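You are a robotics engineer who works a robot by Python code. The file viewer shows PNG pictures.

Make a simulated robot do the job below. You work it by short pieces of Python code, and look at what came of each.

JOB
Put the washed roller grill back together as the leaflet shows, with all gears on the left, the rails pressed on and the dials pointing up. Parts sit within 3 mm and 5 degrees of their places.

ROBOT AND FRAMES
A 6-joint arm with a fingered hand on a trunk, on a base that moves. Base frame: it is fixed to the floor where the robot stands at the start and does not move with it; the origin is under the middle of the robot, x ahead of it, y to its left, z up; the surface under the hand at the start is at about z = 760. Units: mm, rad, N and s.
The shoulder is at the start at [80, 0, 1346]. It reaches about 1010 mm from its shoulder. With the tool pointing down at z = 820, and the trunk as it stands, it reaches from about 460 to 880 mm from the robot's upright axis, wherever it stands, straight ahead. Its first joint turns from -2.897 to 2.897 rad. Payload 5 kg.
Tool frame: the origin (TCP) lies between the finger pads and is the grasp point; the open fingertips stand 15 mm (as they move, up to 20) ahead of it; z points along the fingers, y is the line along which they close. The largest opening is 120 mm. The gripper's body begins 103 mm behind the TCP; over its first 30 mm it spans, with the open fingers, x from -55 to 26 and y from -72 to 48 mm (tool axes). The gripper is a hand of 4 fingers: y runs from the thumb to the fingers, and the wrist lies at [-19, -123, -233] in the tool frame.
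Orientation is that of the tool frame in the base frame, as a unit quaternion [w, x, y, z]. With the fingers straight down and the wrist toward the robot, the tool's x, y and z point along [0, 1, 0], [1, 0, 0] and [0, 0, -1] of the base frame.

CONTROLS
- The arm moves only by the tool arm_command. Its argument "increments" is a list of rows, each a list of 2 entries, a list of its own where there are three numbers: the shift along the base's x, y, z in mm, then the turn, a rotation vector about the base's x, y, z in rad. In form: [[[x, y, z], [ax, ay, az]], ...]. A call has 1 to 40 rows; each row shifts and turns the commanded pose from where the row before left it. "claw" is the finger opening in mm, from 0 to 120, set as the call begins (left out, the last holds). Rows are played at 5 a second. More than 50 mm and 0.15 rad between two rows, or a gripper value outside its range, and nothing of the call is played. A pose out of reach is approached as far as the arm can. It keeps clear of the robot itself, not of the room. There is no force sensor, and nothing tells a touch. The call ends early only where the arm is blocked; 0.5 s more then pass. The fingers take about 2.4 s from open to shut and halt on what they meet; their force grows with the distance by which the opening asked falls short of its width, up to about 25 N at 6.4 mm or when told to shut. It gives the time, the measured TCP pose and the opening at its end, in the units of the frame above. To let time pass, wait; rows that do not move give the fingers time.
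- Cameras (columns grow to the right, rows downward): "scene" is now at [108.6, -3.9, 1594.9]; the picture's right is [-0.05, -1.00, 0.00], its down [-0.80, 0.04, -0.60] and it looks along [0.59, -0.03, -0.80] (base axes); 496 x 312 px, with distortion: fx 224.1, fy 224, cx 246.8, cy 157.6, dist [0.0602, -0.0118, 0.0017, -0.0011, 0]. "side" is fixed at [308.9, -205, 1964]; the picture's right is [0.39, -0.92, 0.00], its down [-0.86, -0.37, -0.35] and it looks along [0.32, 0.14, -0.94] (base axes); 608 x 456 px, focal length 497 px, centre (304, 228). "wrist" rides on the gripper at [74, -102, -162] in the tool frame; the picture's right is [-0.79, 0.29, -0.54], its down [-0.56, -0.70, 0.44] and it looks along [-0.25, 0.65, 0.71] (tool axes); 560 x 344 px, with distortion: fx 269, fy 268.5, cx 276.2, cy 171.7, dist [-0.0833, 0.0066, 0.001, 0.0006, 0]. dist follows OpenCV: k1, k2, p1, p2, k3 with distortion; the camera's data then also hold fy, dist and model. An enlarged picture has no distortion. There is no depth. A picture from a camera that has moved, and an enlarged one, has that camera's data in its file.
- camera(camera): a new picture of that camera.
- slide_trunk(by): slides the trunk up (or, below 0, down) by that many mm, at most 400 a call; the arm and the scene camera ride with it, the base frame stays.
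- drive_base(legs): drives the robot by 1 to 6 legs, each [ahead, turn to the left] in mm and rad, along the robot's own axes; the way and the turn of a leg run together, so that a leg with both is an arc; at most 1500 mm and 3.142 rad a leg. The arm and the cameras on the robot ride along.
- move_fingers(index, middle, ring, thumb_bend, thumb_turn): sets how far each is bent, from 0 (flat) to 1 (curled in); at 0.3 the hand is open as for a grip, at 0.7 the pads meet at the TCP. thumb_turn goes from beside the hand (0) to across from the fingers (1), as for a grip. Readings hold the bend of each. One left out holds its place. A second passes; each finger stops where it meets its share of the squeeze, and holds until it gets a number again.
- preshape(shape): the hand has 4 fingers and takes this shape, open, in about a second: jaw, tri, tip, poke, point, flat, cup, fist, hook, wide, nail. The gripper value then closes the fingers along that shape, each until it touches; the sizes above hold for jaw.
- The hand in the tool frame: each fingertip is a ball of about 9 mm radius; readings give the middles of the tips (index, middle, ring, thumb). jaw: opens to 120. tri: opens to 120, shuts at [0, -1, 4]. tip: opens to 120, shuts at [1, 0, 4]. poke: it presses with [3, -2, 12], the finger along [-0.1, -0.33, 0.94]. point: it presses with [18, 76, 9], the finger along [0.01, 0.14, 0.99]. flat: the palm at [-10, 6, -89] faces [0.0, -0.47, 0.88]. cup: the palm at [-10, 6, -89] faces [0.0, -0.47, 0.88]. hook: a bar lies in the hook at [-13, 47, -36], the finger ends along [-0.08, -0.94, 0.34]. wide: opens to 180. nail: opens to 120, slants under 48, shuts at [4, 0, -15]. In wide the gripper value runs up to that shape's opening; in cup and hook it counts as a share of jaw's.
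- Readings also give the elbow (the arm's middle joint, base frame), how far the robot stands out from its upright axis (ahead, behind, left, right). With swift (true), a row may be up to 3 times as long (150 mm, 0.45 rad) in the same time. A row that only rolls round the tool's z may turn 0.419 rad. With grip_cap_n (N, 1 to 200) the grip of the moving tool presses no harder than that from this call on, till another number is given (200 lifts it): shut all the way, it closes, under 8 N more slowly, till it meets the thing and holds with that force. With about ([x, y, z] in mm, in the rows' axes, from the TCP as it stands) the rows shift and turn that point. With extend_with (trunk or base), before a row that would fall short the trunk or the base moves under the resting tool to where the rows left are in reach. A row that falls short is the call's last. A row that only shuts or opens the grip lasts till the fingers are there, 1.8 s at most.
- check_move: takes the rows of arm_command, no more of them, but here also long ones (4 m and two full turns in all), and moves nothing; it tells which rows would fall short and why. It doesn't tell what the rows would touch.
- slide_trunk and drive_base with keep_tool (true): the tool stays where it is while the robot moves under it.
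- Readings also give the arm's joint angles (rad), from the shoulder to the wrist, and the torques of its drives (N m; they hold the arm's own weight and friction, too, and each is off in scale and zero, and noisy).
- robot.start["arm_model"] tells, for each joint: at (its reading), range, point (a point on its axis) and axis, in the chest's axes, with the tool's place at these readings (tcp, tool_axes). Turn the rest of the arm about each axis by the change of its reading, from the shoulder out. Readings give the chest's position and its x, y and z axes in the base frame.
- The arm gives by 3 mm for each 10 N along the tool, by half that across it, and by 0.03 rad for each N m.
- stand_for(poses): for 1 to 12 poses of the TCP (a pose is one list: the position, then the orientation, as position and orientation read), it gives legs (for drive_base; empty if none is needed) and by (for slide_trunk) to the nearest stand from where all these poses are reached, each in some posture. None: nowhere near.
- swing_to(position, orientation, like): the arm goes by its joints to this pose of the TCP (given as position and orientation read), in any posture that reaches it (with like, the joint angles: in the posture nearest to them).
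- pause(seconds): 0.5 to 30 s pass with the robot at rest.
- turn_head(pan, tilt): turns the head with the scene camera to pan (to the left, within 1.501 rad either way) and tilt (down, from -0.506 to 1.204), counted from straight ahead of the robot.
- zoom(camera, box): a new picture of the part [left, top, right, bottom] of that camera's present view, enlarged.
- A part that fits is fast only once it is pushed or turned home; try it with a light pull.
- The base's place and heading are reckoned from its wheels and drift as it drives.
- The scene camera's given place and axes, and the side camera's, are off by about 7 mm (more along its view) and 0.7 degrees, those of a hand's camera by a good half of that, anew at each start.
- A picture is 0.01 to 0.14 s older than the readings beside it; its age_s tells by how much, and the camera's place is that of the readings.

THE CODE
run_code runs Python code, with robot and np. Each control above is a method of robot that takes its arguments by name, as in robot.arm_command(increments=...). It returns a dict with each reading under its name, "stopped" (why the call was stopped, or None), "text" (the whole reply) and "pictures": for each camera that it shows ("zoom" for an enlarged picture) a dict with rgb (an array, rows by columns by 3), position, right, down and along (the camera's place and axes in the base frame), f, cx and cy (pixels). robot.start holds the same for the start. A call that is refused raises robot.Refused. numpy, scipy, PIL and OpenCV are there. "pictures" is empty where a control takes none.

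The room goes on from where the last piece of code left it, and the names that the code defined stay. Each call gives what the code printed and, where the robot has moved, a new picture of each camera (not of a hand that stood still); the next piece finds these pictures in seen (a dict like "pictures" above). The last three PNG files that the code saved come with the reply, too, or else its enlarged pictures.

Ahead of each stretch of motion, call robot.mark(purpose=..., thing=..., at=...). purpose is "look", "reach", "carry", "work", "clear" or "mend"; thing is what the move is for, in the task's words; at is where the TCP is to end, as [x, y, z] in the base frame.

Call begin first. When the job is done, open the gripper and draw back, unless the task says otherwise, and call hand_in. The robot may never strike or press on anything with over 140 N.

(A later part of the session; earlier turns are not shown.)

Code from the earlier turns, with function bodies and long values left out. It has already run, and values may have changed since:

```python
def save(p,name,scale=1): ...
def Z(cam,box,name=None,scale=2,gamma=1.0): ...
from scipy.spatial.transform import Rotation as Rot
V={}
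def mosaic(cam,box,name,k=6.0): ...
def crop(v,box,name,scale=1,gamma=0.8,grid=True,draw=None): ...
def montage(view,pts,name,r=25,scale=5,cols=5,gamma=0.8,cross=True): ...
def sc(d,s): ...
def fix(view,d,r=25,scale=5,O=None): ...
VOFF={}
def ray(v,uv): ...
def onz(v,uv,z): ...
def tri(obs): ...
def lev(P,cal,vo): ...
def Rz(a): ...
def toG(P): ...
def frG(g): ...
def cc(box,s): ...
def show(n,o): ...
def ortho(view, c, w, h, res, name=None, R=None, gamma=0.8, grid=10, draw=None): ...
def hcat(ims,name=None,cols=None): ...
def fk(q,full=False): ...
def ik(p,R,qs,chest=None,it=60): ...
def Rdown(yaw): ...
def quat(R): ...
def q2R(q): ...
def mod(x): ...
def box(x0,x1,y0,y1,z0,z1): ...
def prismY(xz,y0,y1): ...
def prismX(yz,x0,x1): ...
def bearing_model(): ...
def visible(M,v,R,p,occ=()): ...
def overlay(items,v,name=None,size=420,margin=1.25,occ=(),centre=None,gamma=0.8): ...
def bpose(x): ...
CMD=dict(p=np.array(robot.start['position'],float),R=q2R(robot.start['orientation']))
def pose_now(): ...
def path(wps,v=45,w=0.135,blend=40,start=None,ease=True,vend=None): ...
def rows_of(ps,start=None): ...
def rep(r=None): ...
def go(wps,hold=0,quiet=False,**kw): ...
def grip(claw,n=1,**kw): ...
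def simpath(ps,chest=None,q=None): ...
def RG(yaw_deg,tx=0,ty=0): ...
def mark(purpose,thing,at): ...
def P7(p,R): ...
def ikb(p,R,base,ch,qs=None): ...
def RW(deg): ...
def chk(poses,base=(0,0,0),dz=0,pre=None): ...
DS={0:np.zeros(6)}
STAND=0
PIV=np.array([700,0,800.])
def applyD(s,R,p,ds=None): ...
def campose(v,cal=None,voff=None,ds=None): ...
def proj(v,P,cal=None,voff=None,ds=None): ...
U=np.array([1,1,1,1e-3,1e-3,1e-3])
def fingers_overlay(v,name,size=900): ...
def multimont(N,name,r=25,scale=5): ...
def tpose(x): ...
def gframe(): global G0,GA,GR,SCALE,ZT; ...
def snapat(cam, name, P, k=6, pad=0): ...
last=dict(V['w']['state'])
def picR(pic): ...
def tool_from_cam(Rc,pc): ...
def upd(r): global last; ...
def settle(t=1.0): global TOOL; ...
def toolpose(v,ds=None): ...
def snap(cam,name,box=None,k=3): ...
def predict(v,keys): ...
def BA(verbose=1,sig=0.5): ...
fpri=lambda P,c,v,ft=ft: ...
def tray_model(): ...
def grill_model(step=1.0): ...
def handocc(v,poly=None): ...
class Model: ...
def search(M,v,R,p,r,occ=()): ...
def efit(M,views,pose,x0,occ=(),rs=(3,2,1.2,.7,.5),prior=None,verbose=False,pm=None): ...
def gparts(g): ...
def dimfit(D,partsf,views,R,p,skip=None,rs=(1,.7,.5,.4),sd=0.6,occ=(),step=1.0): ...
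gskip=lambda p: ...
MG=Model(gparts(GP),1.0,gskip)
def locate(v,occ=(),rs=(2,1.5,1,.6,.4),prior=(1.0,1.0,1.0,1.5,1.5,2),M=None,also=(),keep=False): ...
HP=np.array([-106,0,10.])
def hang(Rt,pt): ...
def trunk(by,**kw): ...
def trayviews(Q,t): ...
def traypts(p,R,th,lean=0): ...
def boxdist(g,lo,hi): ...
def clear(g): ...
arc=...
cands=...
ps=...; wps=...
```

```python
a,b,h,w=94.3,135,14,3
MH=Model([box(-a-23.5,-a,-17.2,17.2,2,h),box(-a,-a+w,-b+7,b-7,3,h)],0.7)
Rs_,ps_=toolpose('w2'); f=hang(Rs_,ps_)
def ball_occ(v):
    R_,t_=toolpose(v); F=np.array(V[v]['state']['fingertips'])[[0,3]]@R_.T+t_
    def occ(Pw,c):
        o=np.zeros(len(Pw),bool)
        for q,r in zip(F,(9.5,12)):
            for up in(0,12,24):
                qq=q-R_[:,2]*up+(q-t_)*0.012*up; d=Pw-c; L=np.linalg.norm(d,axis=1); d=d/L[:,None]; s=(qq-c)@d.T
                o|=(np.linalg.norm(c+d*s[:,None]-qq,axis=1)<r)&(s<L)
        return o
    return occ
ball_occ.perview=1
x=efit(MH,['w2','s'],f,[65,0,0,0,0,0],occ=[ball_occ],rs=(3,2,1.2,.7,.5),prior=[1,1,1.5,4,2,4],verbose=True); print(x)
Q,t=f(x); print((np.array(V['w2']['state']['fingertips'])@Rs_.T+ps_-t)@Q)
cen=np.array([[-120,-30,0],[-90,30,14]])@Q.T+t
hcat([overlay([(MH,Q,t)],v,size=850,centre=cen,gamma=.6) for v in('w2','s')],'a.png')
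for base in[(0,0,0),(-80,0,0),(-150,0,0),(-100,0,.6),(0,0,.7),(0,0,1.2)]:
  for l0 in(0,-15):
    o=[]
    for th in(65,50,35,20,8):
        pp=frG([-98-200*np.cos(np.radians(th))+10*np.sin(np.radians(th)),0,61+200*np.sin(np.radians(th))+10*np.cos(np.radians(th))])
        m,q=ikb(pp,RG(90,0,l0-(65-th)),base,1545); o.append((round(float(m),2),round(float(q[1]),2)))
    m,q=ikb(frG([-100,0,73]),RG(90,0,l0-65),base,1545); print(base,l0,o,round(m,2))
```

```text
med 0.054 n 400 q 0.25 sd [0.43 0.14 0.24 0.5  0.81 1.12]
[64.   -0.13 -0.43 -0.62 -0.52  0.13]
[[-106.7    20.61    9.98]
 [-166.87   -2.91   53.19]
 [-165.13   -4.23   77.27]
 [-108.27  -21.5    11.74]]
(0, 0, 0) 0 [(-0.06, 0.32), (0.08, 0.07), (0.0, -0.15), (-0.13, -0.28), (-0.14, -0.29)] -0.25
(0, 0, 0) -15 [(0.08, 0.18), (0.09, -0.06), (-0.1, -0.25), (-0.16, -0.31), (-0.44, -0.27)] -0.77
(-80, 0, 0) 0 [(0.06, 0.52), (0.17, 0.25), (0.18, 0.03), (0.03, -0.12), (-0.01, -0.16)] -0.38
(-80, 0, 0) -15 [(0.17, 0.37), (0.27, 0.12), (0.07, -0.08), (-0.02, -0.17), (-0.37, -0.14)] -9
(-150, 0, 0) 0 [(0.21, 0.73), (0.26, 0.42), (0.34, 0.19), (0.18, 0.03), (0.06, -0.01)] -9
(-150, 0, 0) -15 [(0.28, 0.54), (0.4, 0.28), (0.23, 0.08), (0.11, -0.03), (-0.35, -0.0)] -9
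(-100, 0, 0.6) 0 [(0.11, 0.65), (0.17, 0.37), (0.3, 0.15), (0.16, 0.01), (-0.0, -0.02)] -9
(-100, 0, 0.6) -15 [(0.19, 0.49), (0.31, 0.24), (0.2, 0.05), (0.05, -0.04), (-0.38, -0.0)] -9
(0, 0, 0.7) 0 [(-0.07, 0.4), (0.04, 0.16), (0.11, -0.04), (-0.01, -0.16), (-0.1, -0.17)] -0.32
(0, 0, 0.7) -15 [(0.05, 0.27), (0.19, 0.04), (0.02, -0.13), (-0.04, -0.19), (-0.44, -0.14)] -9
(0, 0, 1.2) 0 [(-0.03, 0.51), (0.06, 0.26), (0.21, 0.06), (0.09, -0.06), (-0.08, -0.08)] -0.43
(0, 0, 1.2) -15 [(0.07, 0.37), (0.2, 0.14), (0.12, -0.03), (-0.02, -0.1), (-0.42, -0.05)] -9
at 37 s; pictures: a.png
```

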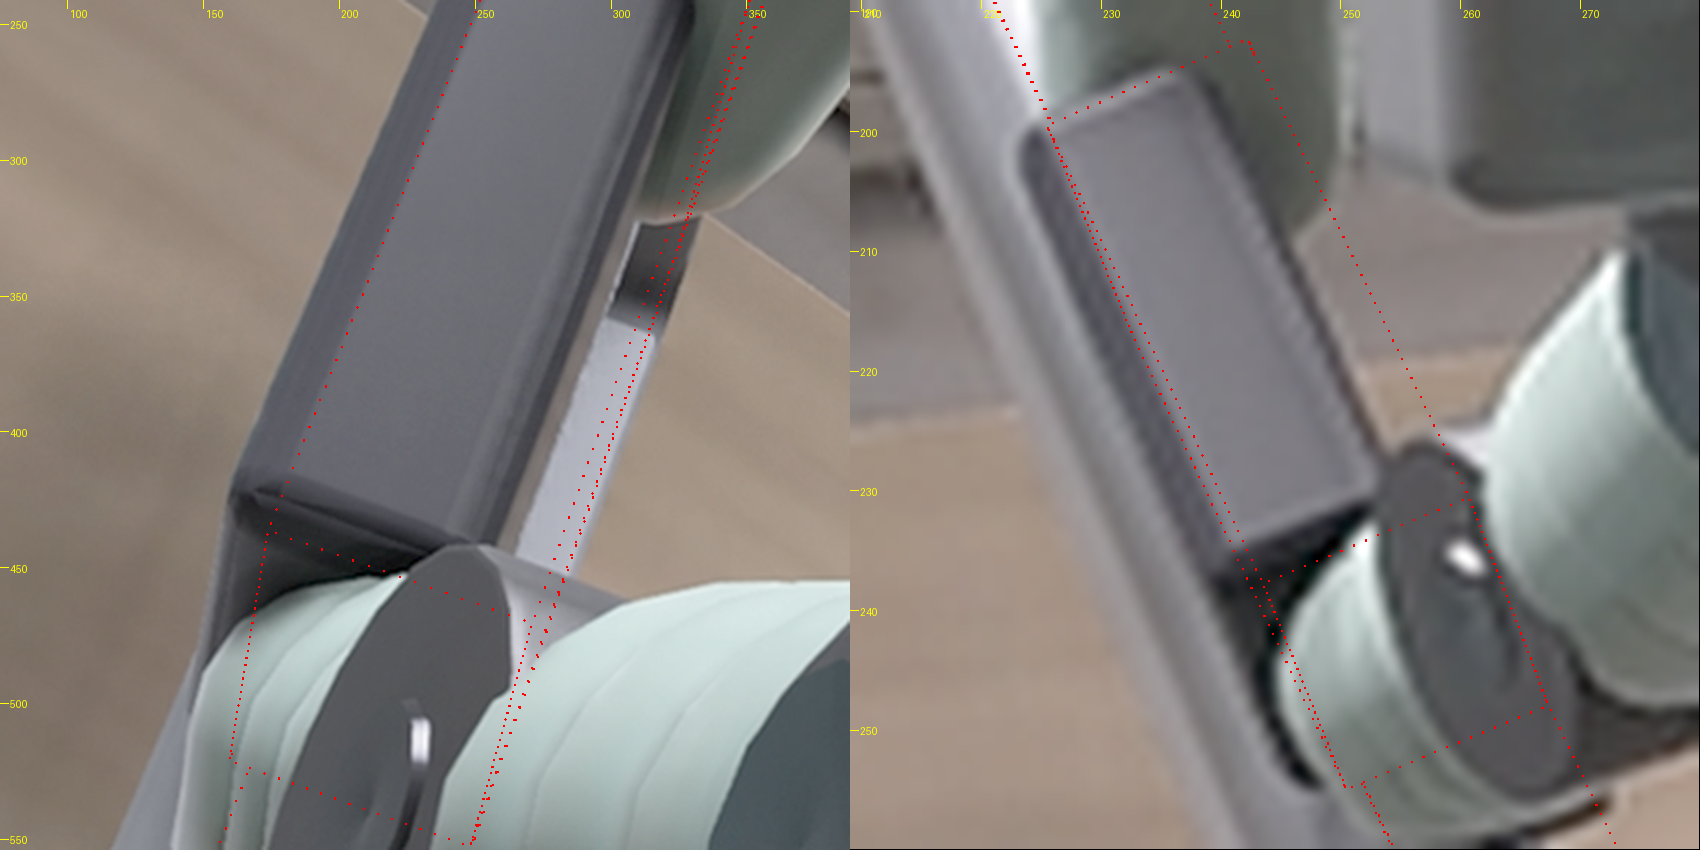

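```python
def simb(ps,base,ch,q=None):
    bx,by,h=base; B=Rz(h); return simpath([(B.T@(a-[bx,by,0]),B.T@b) for a,b in ps],[1.2,.5,ch],q)
def laypose(th,xe,l0=-6,th0=64,y=0,dz=0):
    a=np.radians(th); return (frG([xe-199*np.cos(a)+12*np.sin(a),y,58.5+dz+199*np.sin(a)+12*np.cos(a)]),RG(90,0,max(l0-(th0-th),-56)))
for bx in(-110,-140,-170):
    st=(CMD['p']+[bx,0,0],CMD['R'])
    wps=[(frG([-235,-345,270]),RG(55,0,-2)),(frG([-245,-260,240]),RG(90,0,-6)),(frG([-238,-100,238]),RG(90,0,-6)),(frG([-215,0,256]),RG(90,0,-6))]
    ps=path(wps,v=32,w=0.09,blend=60,start=st); m,e,q=simb(ps,(bx,0,0),1545); print(bx,len(ps),m)
    print([round(clear(toG(traypts(a,b,63)))) for a,b in ps]); print([round(clear(toG(traypts(a,b,75)))) for a,b in ps])
    ps=[laypose(th,xe) for th,xe in((64,-98),(55,-98),(45,-97),(35,-93),(25,-88),(15,-78),(8,-60),(4,-20),(2,30),(1,98))]; m,e,q=simb(ps,(bx,0,0),1545,q); print(m,q)
```

```text
-110 26 [0.56 0.53 0.5  0.48 0.45 0.42 0.39 0.37 0.35 0.33 0.31 0.29 0.26 0.23 0.2  0.16 0.12 0.06 0.04 0.02 0.02 0.02 0.02 0.03 0.05 0.06]
[97, 93, 89, 85, 81, 78, 74, 70, 66, 62, 58, 54, 49, 39, 21, 11, 23, 29, 29, 28, 28, 26, 21, 14, 7, 4]
[84, 80, 76, 72, 68, 65, 61, 57, 53, 49, 45, 41, 36, 32, 28, 24, 19, 16, 15, 15, 15, 16, 20, 25, 30, 32]
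[ 0.15  0.21  0.32  0.45  0.5   0.18  0.09  0.05  0.01 -0.15] [ 0.32  0.46  0.    0.54  1.34 -1.   -3.15]
-140 26 [ 0.56  0.54  0.52  0.5   0.48  0.46  0.44  0.43  0.43  0.43  0.4   0.21 -9.   -9.   -9.    0.13 -0.08 -0.27 -0.44 -0.57 -0.68 -0.76 -0.82 -0.87 -0.92 -0.93]
[97, 93, 89, 85, 81, 78, 74, 70, 66, 62, 58, 54, 49, 39, 21, 11, 23, 29, 29, 28, 28, 26, 21, 14, 7, 4]
[84, 80, 76, 72, 68, 65, 61, 57, 53, 49, 45, 41, 36, 32, 28, 24, 19, 16, 15, 15, 15, 16, 20, 25, 30, 32]
[-0.7  -0.95 -1.11 -1.17 -1.13 -1.2  -1.15 -1.01 -0.81 -9.  ] [ 0.3   0.65  0.    0.2   1.46 -0.95 -3.34]
-170 26 [ 0.56  0.55  0.53  0.52  0.51  0.5   0.5   0.51  0.36 -9.   -9.   -9.   -9.   -9.   -9.   -9.   -9.   -9.   -0.19 -0.37 -0.5  -0.6  -0.67 -0.73 -0.77 -0.79]
[97, 93, 89, 85, 81, 78, 74, 70, 66, 62, 58, 54, 49, 39, 21, 11, 23, 29, 29, 28, 28, 26, 21, 14, 7, 4]
[84, 80, 76, 72, 68, 65, 61, 57, 53, 49, 45, 41, 36, 32, 28, 24, 19, 16, 15, 15, 15, 16, 20, 25, 30, 32]
[-0.52 -0.82 -1.   -1.07 -1.05 -1.11 -1.06 -0.9  -0.65 -9.  ] [ 0.29  0.59  0.    0.39  1.36 -0.93 -3.17]
at 37 s; pictures: none, as the robot has not moved
```

```python
def W2B(p,R):  # world -> the robot's reckoned frame
    d=DS[STAND]; Q=Rot.from_rotvec(d[3:]).as_matrix(); return Q.T@(np.asarray(p,float)-PIV-d[:3])+PIV,(None if R is None else Q.T@R)
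def cmdW(): R_,p_=applyD(STAND,CMD['R'],CMD['p']); return p_,R_
def goW(wps,**kw): return go([W2B(w[0],w[1])+tuple(w[2:]) for w in wps],**kw)
def base(): return last['robot x, y, heading']
def drive(legs,**kw):
    global STAND
    b0=base(); r=upd(robot.drive_base(legs=[[float(a),float(b)] for a,b in legs],**kw)); b1=base()
    if not kw.get('keep_tool'):
        Q=Rz(b1[2]-b0[2]); CMD['p']=Q@(CMD['p']-[b0[0],b0[1],0])+[b1[0],b1[1],0]; CMD['R']=Q@CMD['R']
    DS[STAND+1]=DS[STAND].copy(); STAND+=1
    print(b0,'->',b1); rep(); return r
def simW(ps):
    b=base(); return simb(ps,b,last['chest position'][2])
drive([[-110,0]]); print(last['fingertips'])
wps=[(frG([-240,-355,265]),RG(55,0,-2)),(frG([-250,-270,236]),RG(90,0,-9)),(frG([-240,-100,236]),RG(90,0,-10)),(frG([-226,0,254]),RG(90,0,-10))]
ps=path(wps,v=30,w=0.085,blend=60); print(len(ps),simW(ps)[0])
print([round(clear(toG(traypts(a,b,63)))) for a,b in ps]); print([round(clear(toG(traypts(a,b,75)))) for a,b in ps])
print(robot.check_move(increments=rows_of(ps))['text'][:200])
```

```text
[-0.1, -0.6, -0.001] -> [-108.4, -2.5, -0.001]
t 39.0 stop None pos [ 569.3 -310.7 1074.2] G [-161.6  -294.8   309.85] err [ 1.22  0.8  -0.15] [-1.31 -1.51 -3.92] w 25.2 chest [-104.9, -1.3, 1544.9]
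[[0.9, 20.1, 3.9], [-11.5, -2.9, -69.3], [-33.9, -4.2, -78.3], [0.1, -22.0, 1.4]]
28 [0.56 0.53 0.51 0.48 0.46 0.43 0.41 0.38 0.36 0.35 0.33 0.31 0.29 0.26 0.23 0.2  0.17 0.12 0.08 0.05 0.04 0.03 0.03 0.04 0.05 0.06 0.07 0.08]
[97, 93, 89, 85, 80, 76, 72, 68, 64, 60, 56, 52, 48, 44, 40, 30, 17, 27, 26, 25, 25, 25, 26, 28, 25, 21, 17, 15]
[84, 80, 76, 71, 67, 63, 59, 55, 51, 47, 43, 39, 35, 30, 26, 23, 19, 16, 13, 12, 12, 12, 13, 15, 18, 23, 28, 30]
every row is in reach
fingertips at the last pose, as now bent (base frame): [[472.0, -4.0, 1015.0], [473.0, -27.0, 1089.0], [495.0, -27.0, 1101.0], [476.0, -46.0, 1016.0]]
at 39 s; pictures: scene, wrist, side
```

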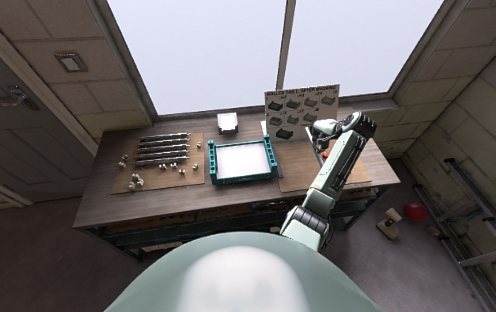

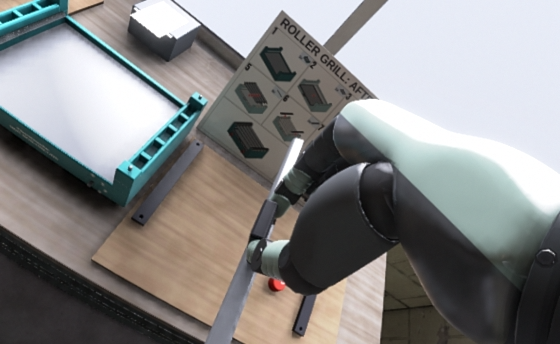

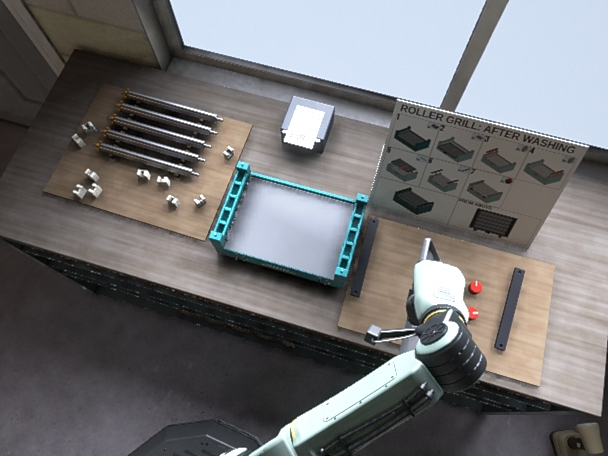

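```python
GC=np.array([[a,b,z] for a in(-105,105) for b in(-165,165) for z in(60,115)])
def relocate(views,rs=(6,4,2.5,1.5,1,.6),x0=(0,0,0)):
    for v in views: VOFF[v]=np.zeros(6)
    def pose(x):
        Q=Rz(x[2]*1e-3); return Q.T@GR,Q.T@(G0-PIV-[x[0],x[1],0])+PIV
    x=efit(MG,views,pose,x0,occ=[handocc],rs=rs,prior=[15,15,30],verbose=True)
    Q=Rz(x[2]*1e-3); d=DS[STAND]; DS[STAND]=np.r_[Q@d[:3]+[x[0],x[1],0],0,0,d[5]+x[2]*1e-3]; print('stand',STAND,DS[STAND]/U)
R,p=settle(); snap('wrist','w',[0,0,224,206],k=2.5); snapat('scene','s',frG(GC),pad=3)
relocate(['w','s'])
hcat([overlay([(MG,GR,G0)],v,size=800,margin=1.05) for v in('w','s')],'a.png');
```

```text
med 0.061 n 2041 q 0.2 sd [0.2  0.08 0.95]
stand 1 [-1.4   1.05  0.    0.    0.    0.13]
at 39 s; pictures: a.png
```

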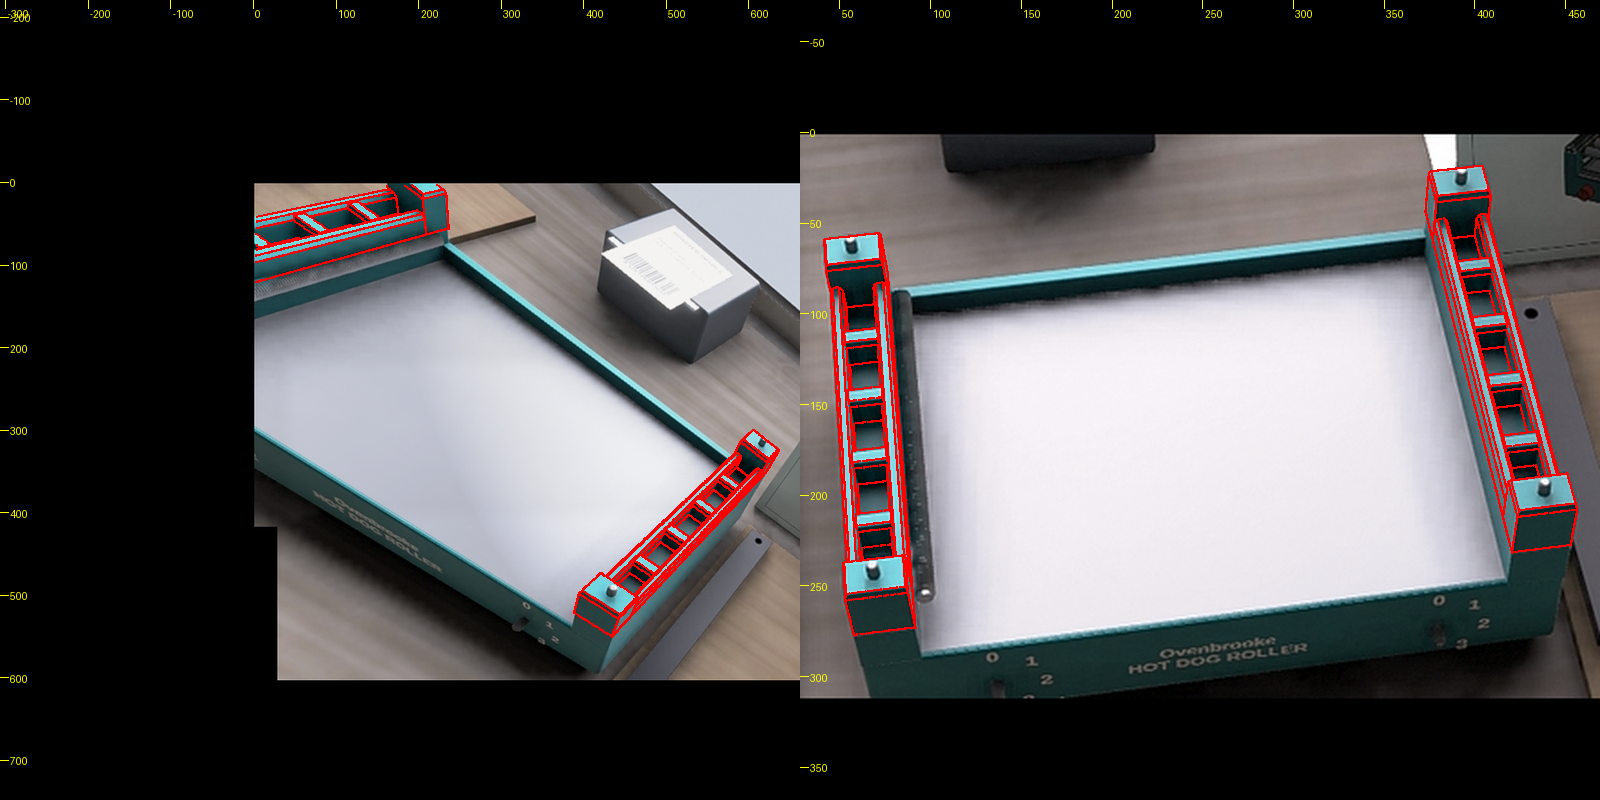

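```python
goW(wps,v=30,w=0.085,blend=60); print(last['fingertips'])
R,p=settle(2); print(toG(p))
f=hang(R,p); Q,t=f(np.array([54,0,0,0,0,-2.]))
C=np.array([[a,b,7] for a in(-120,95) for b in(-150,150)])@Q.T+t
snapat('scene','s',np.r_[C,frG(GC)],pad=5); snapat('side','d',C,k=6,pad=15); snap('wrist','w',k=2.5)
crop('s',None,'a.png',2); crop('d',None,'b.png',1.2); crop('w',None,'c.png',0.9);
```

```text
t 45.2 stop None pos [ 475.6  -23.9 1020.2] G [-224.55    0.28  255.85] err [0.02 1.45 1.85] [2.5  4.22 1.2 ] w 25.1 chest [-107.4, -0.7, 1544.1]
[[0.9, 20.1, 3.9], [-11.5, -2.9, -69.3], [-33.9, -4.2, -78.3], [0.9, -20.9, 2.3]]
[-226.24    2.28  255.13]
at 45 s; pictures: scene, wrist, side, a.png, b.png, c.png
```

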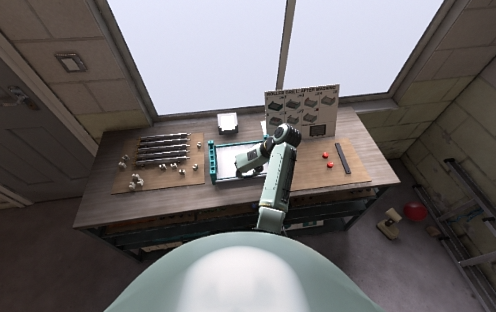

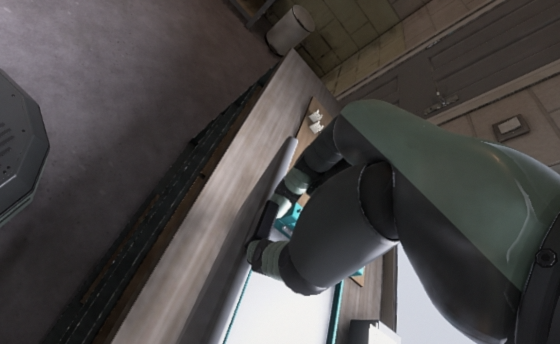

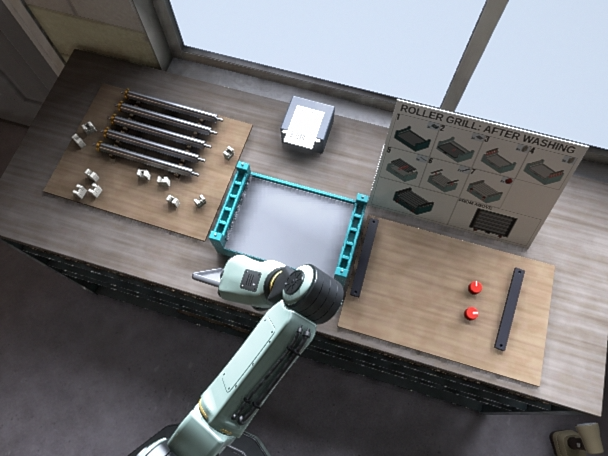

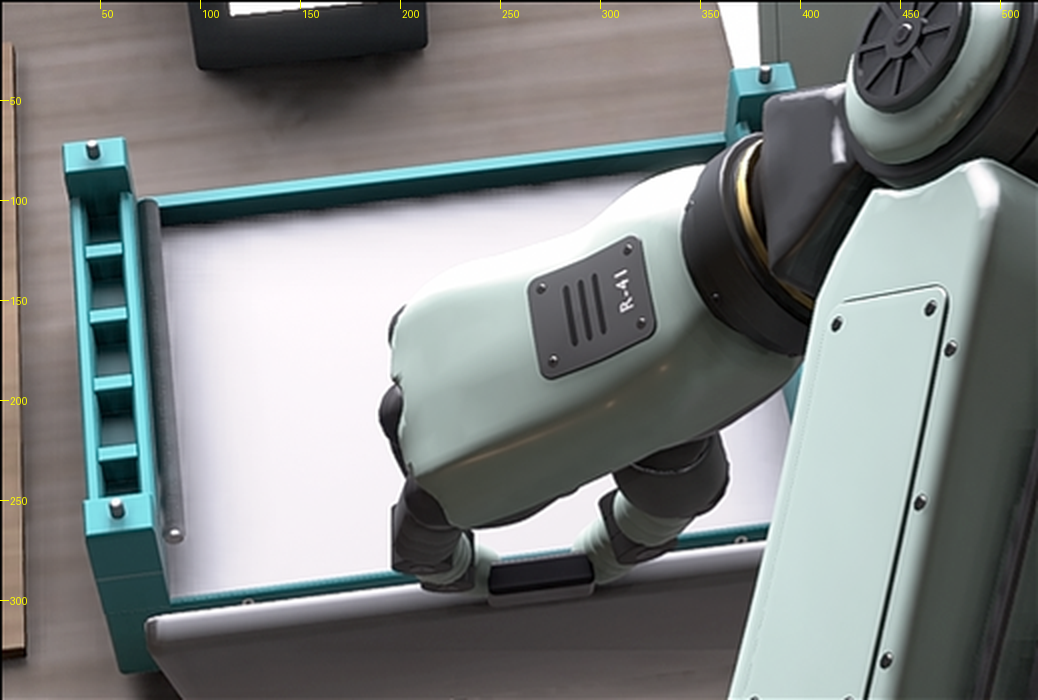

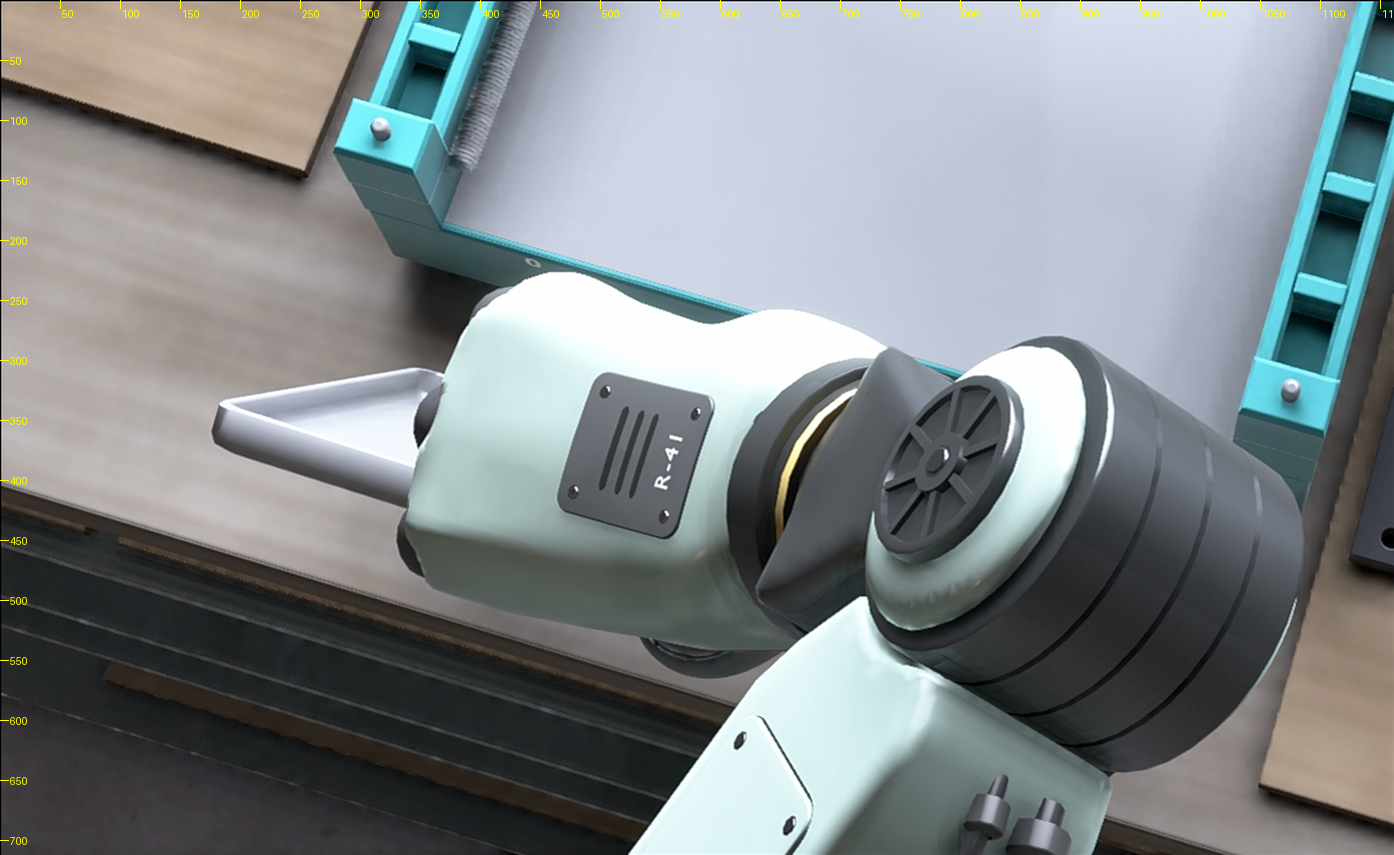

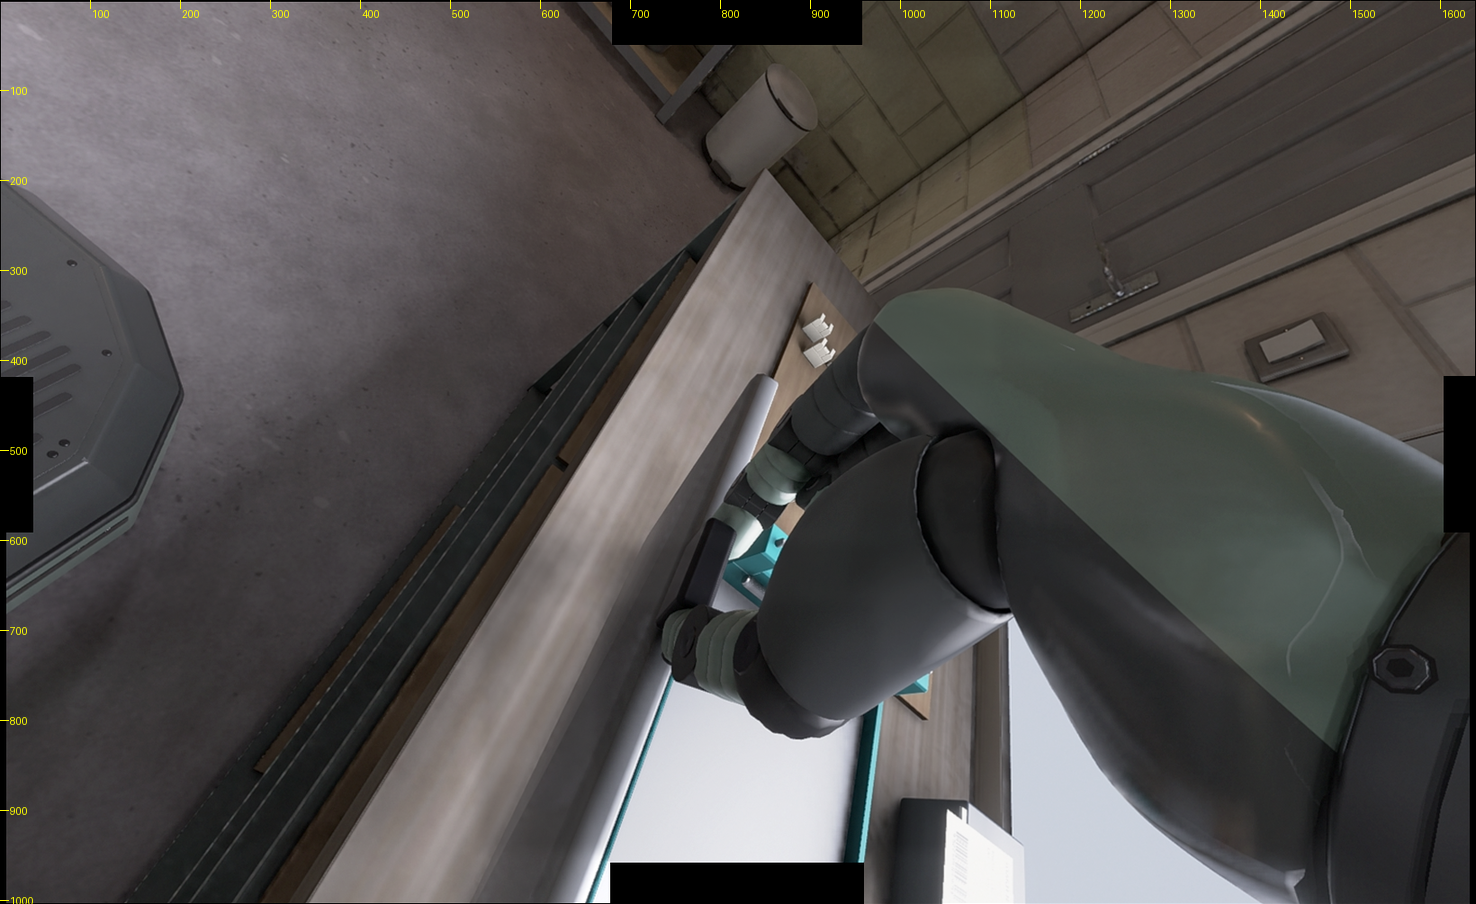

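```python
TD=dict(a=94.3,b=135,h=14,w=3,cb=3,cz=3,ct=0.8,hl=24,hw=17.2,hz=2.5,ht=14)
def tparts(g):
    a,b,h,w,cb,cz,ct=[g[k] for k in('a','b','h','w','cb','cz','ct')]; P=[]
    pr=lambda e:[(e-cb,0),(e,cz),(e,h-ct),(e-ct,h),(e-w+ct,h),(e-w,h-ct),(e-w-0.01,cz)]
    for s in(1,-1):
        P.append(prismY([(s*x,z) for x,z in pr(a)],-b+7,b-7)); P.append(prismX([(s*y,z) for y,z in pr(b)],-a+7,a-7))
    P.append(box(-a+3.2,a-3.2,-b+3.2,b-3.2,0.1,1)); P.append(box(-a-g['hl'],-a,-g['hw'],g['hw'],g['hz'],g['ht']))
    return P
tskip=lambda p:((np.abs(p[:,0])>TD['a']-7.3)&(np.abs(p[:,1])>TD['b']-7.3))|((np.abs(p[:,0])<TD['a']-3.1)&(np.abs(p[:,1])<TD['b']-3.1)&(p[:,2]<1.1))
MT=Model(tparts(TD),2,tskip)
c=frG([-49,-339.4,0]); x0=efit(MT,['wrist2','side0','scene0'],tpose,[c[0],c[1],GA-np.pi/2],occ=[handocc],rs=(1.5,1,.7),verbose=True)
TD=dimfit(TD,tparts,['wrist2','side0','scene0'],*tpose(x0),tskip,step=2); print(TD); MT=Model(tparts(TD),2,tskip)
snapat('scene','s2',frG([[-250,150,240],[-250,-150,240],[-180,150,50],[-100,150,100],[-100,-150,100],[-180,-150,50]]),pad=3)
locate('s2',prior=(.5,.5,.5,2,2,2))
f=hang(R,p); best=None
for th in(62,65,68):
    x=efit(MT,['w','d','s2'],f,[th,0,0,-2,0,-1],occ=[handocc,ball_occ],rs=(5,3,2,1.2,.7),prior=[8,3,3,4,2,4],verbose=True); print(x)
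    if best is None or efit.q>best[0]: best=(efit.q,x)
xh=best[1]; Q,t=f(xh)
def trayrep(Q,t):
    print('tilt',np.degrees(-np.arcsin(Q[2,0])).round(1),'pinch',((np.array(last['fingertips'])[[0,3]]@R.T+p-t)@Q).round(1).tolist()); print(toG(np.array([[94.3-2,135,1],[94.3-2,-135,1],[-94.3,135,0],[-94.3,-135,0]])@Q.T+t))
trayrep(Q,t)
hcat([overlay([(MT,Q,t)],v,size=900,margin=1.05) for v in('d','s2')],'b.png');overlay([(MT,Q,t)],'w','c.png',size=1200,centre=np.array([[94,135,0],[-94,135,0],[-94,-50,0]])@Q.T+t);
```

```text
med 0.059 n 1075 q 0.18 sd [0.1  0.08 0.  ]
{'a': 94.49, 'b': 135.09, 'h': 13.78, 'w': 3.11, 'cb': 3.0, 'cz': 3.31, 'ct': 0.7, 'hl': 23.63, 'hw': 17.36, 'hz': 3.62, 'ht': 13.65}
med 0.069 n 335 q 0.1 sd [0.48 0.49 0.47 0.95 0.5  1.29]
s2 voff [ 0.02 -0.02 -0.01 -0.17 -0.21 -0.05]
med 0.073 n 339 q 0.08 sd [0.07 0.06 0.13 0.12 0.28 0.42]
[62.4   0.2  -0.2  -5.3  -3.11  7.69]
med 0.065 n 327 q 0.08 sd [0.05 0.06 0.13 0.12 0.28 0.42]
[64.42  0.41 -1.49 -4.69 -1.25  2.72]
med 0.051 n 309 q 0.08 sd [0.05 0.06 0.14 0.12 0.32 0.39]
[66.86 -0.12 -1.81 -4.13  0.07 -6.08]
tilt 54.6 pinch [[-102.9, 21.4, 12.9], [-103.5, -19.7, 12.8]]
[[-123.45  132.24   82.45]
 [-122.86 -137.68   88.91]
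 [-232.25  135.63  234.02]
 [-231.66 -134.29  240.48]]
at 45 s; pictures: b.png, c.png
```

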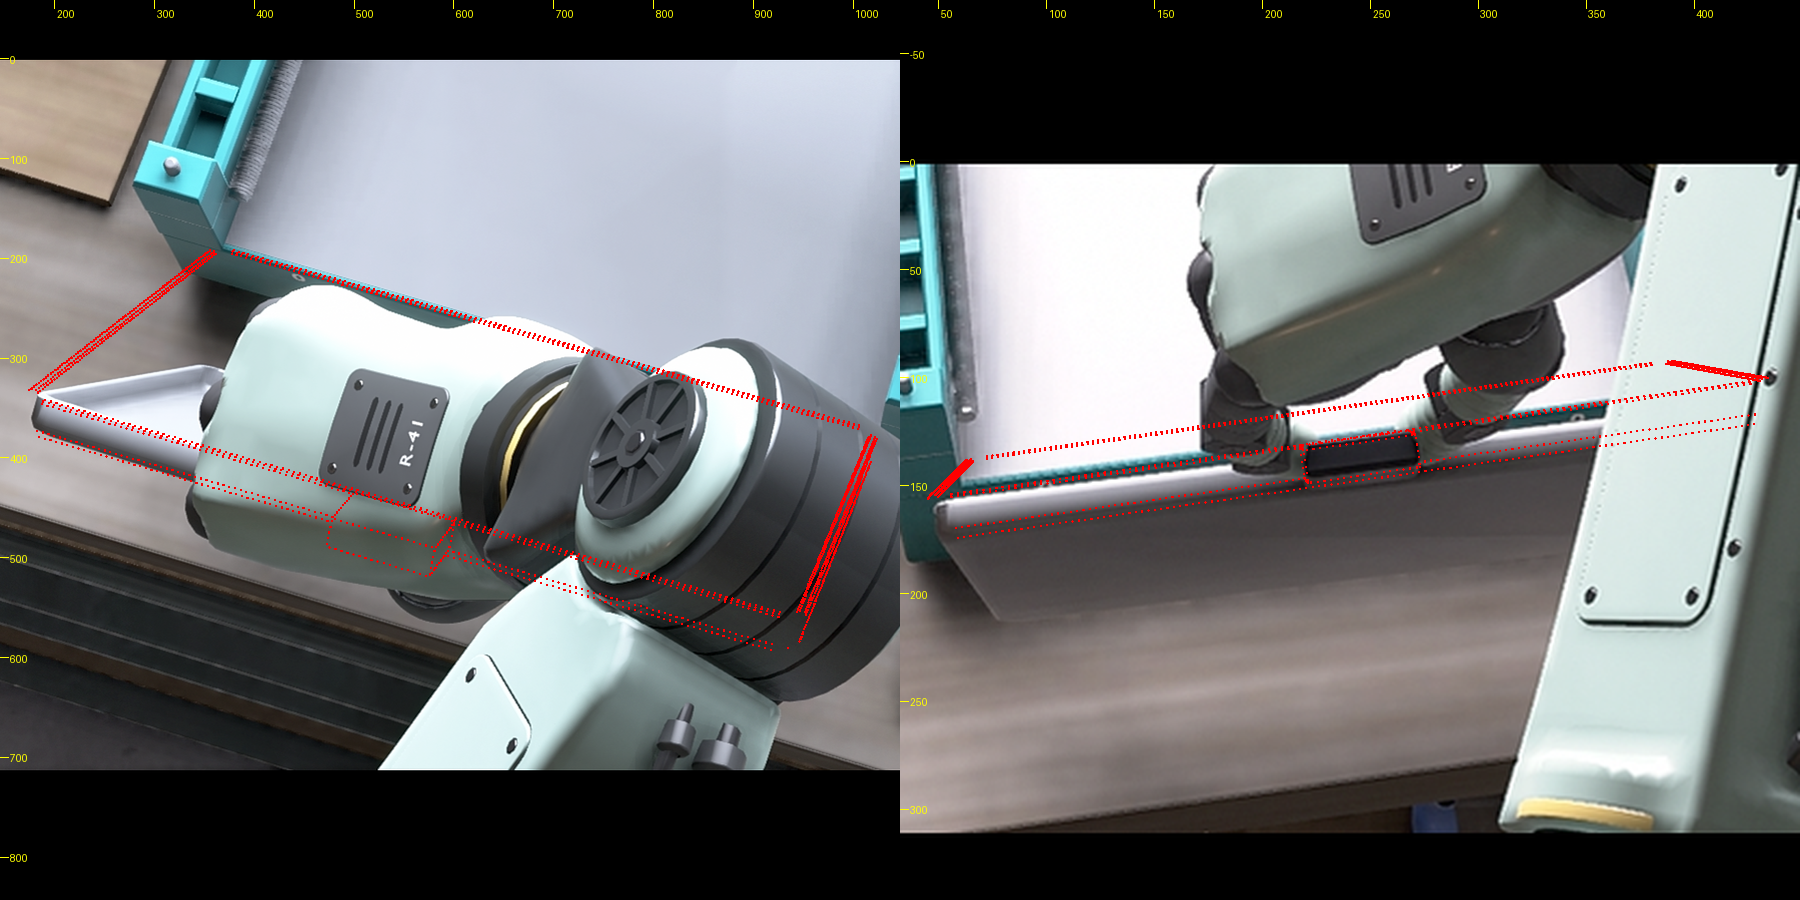

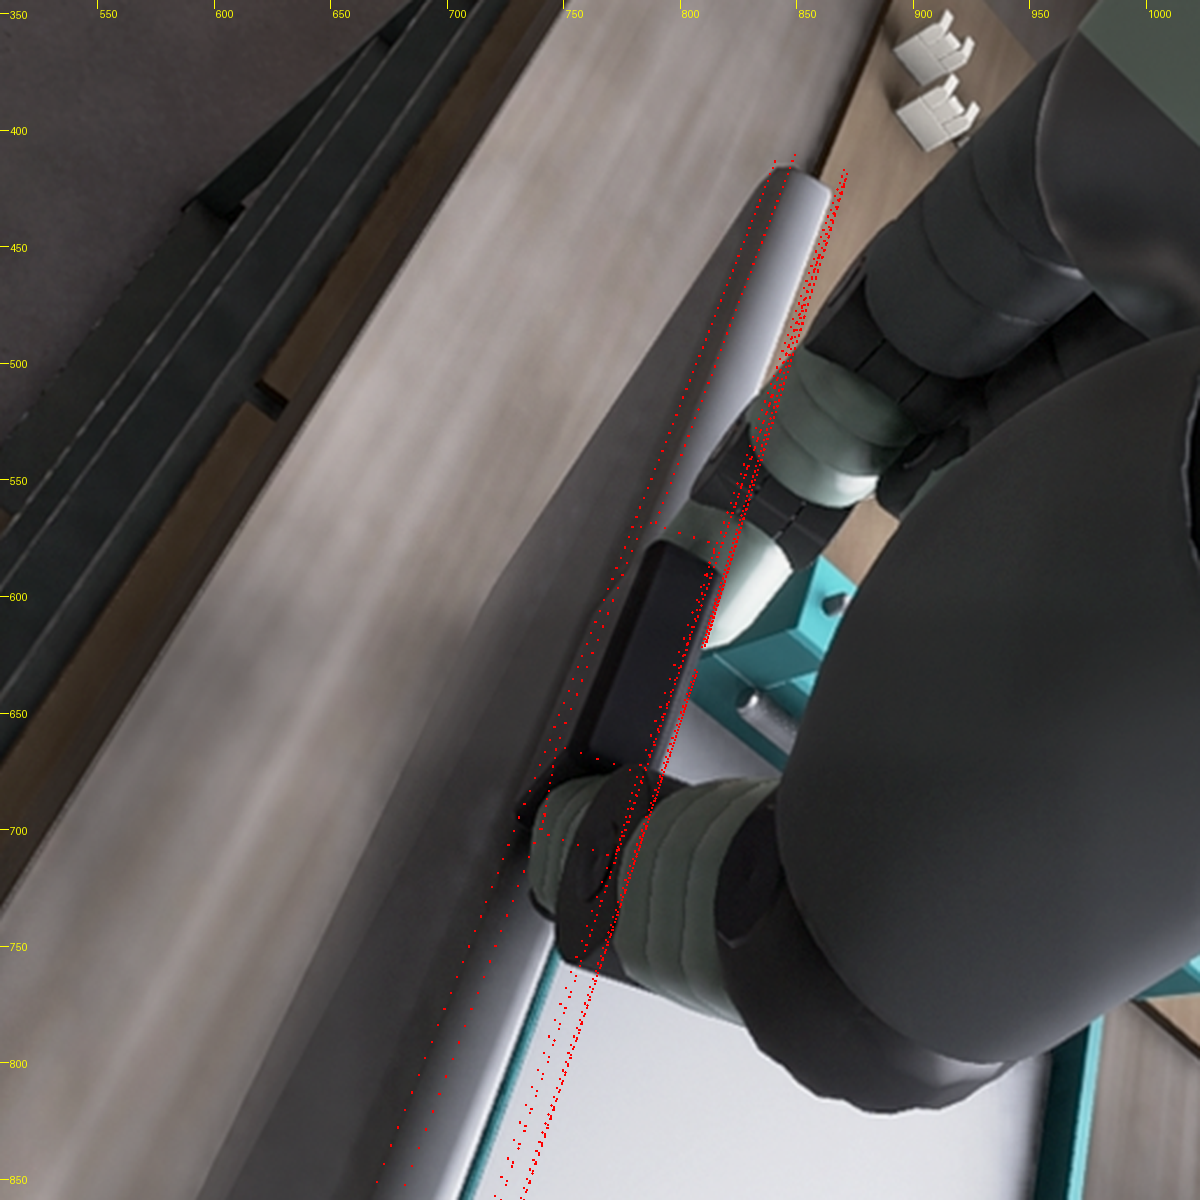

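```python
VOFF['s2']=np.zeros(6); best=None
for th in(80,82,84):
    x=efit(MT,['w','d','s2'],f,[th,0,0,-3,0,-1],occ=[handocc,ball_occ],rs=(5,3,2,1.2,.7),prior=[8,3,3,4,2,4],verbose=True); print(x)
    if best is None or efit.q>best[0]: best=(efit.q,x)
xh=best[1]; Q,t=f(xh); trayrep(Q,t)
cen=np.array([[94,140,0],[-120,140,0],[-94,-20,0]])@Q.T+t
hcat([overlay([(MT,Q,t)],v,size=900,centre=cen) for v in('d','s2')],'b.png');overlay([(MT,Q,t)],'w','c.png',size=1200,centre=np.array([[94,135,0],[-94,135,0],[-94,-50,0]])@Q.T+t);
```

```text
med 0.058 n 346 q 0.1 sd [0.05 0.05 0.12 0.13 0.28 0.5 ]
[79.44 -0.14 -1.45 -2.58  2.8  -2.87]
med 0.062 n 409 q 0.12 sd [0.06 0.05 0.13 0.14 0.27 0.51]
[81.02 -0.63 -1.43 -3.16  4.88  0.49]
med 0.058 n 544 q 0.16 sd [0.06 0.05 0.11 0.15 0.22 0.53]
[84.64 -0.03 -0.24 -1.24  4.32 -2.28]
tilt 74.9 pinch [[-108.9, 15.8, 10.6], [-110.3, -25.2, 10.8]]
[[-183.02  141.33   54.33]
 [-183.45 -128.67   54.63]
 [-232.7   141.62  234.19]
 [-233.13 -128.38  234.5 ]]
at 45 s; pictures: b.png, c.png
```

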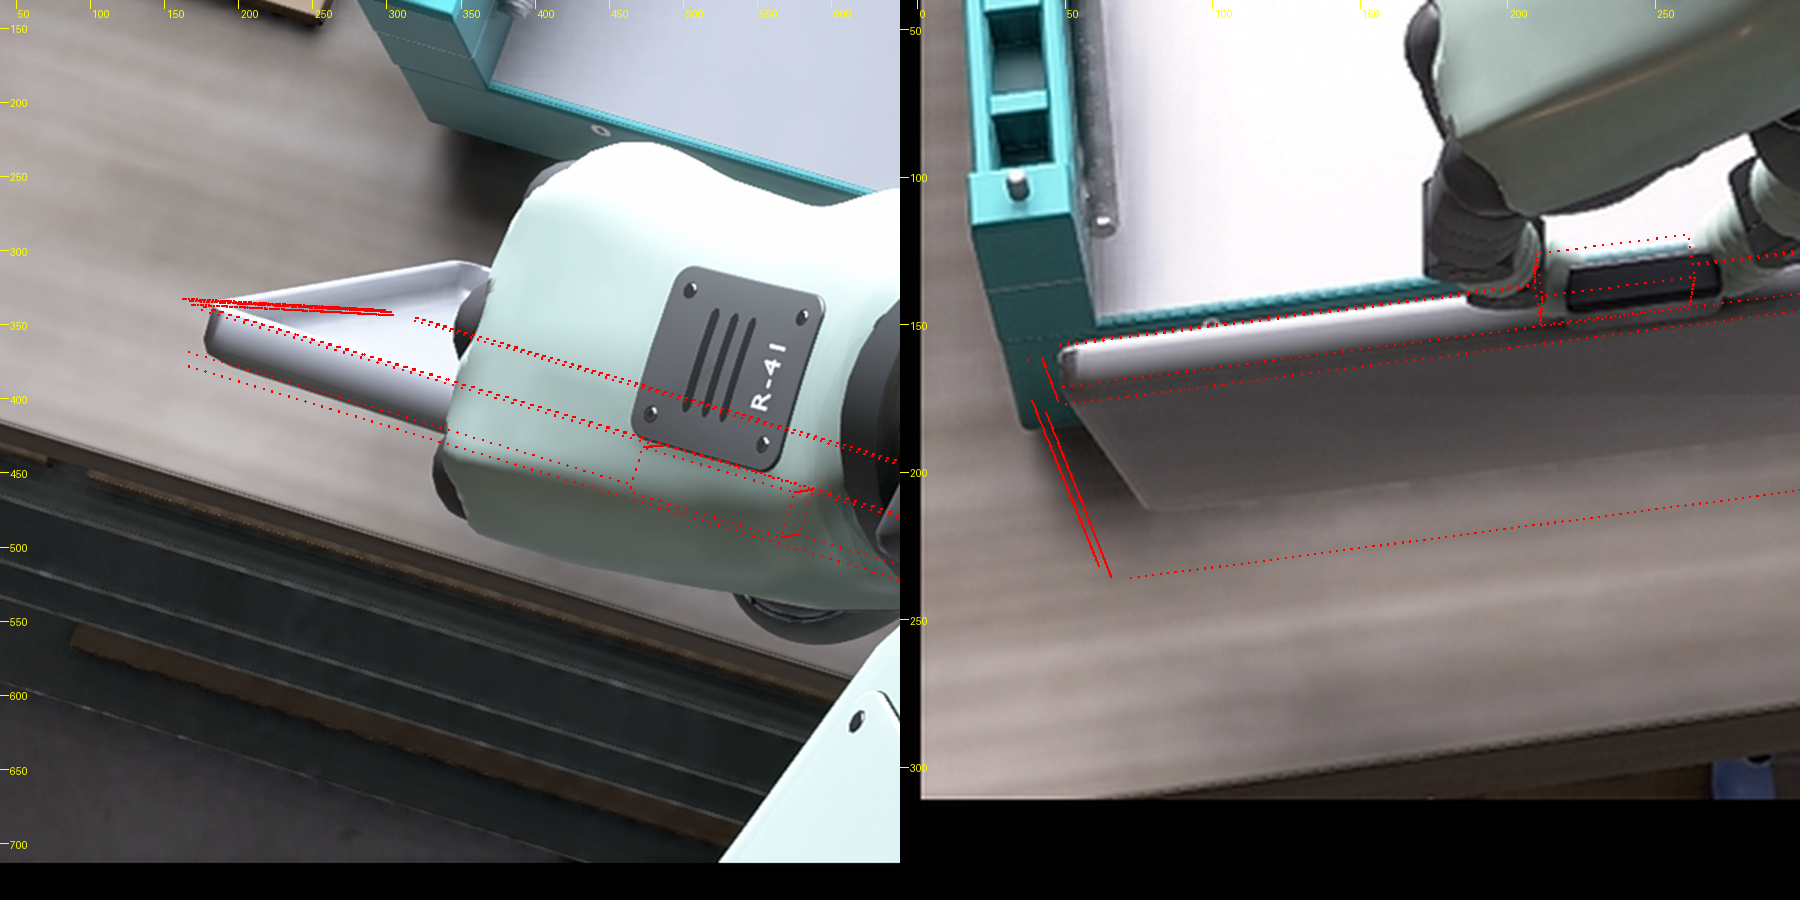

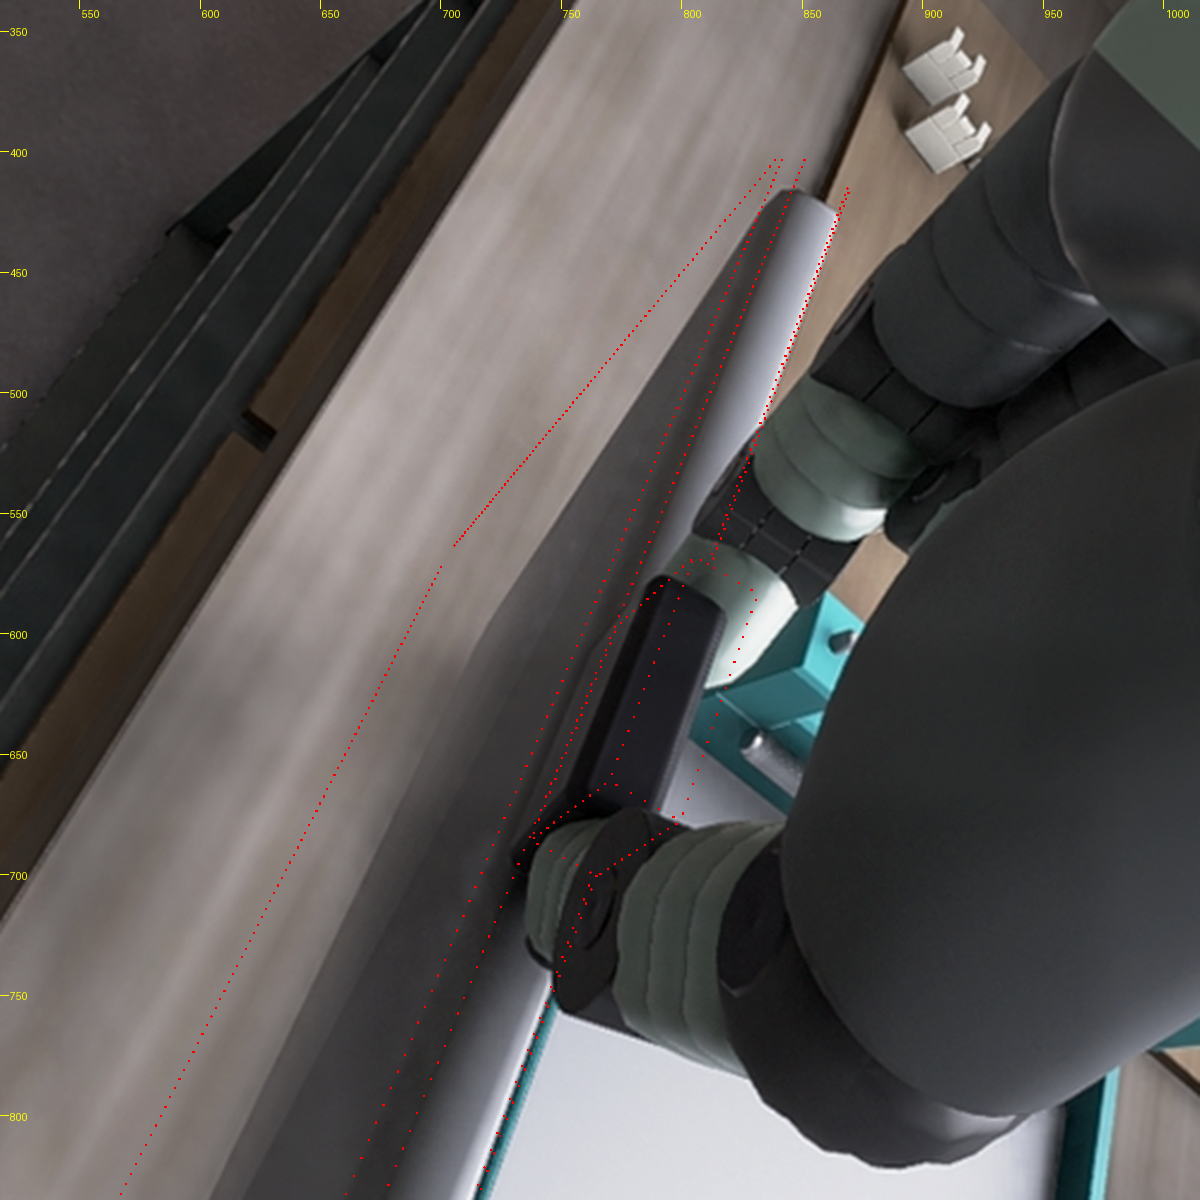

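```python
crop('d',[160,280,380,440],'a.png',6); crop('s2',[30,110,380,230],'b.png',4.5,gamma=.6); crop('w',[480,380,900,1000],'c.png',1.8,gamma=.6);
```

```text
at 45 s; pictures: a.png, b.png, c.png
```

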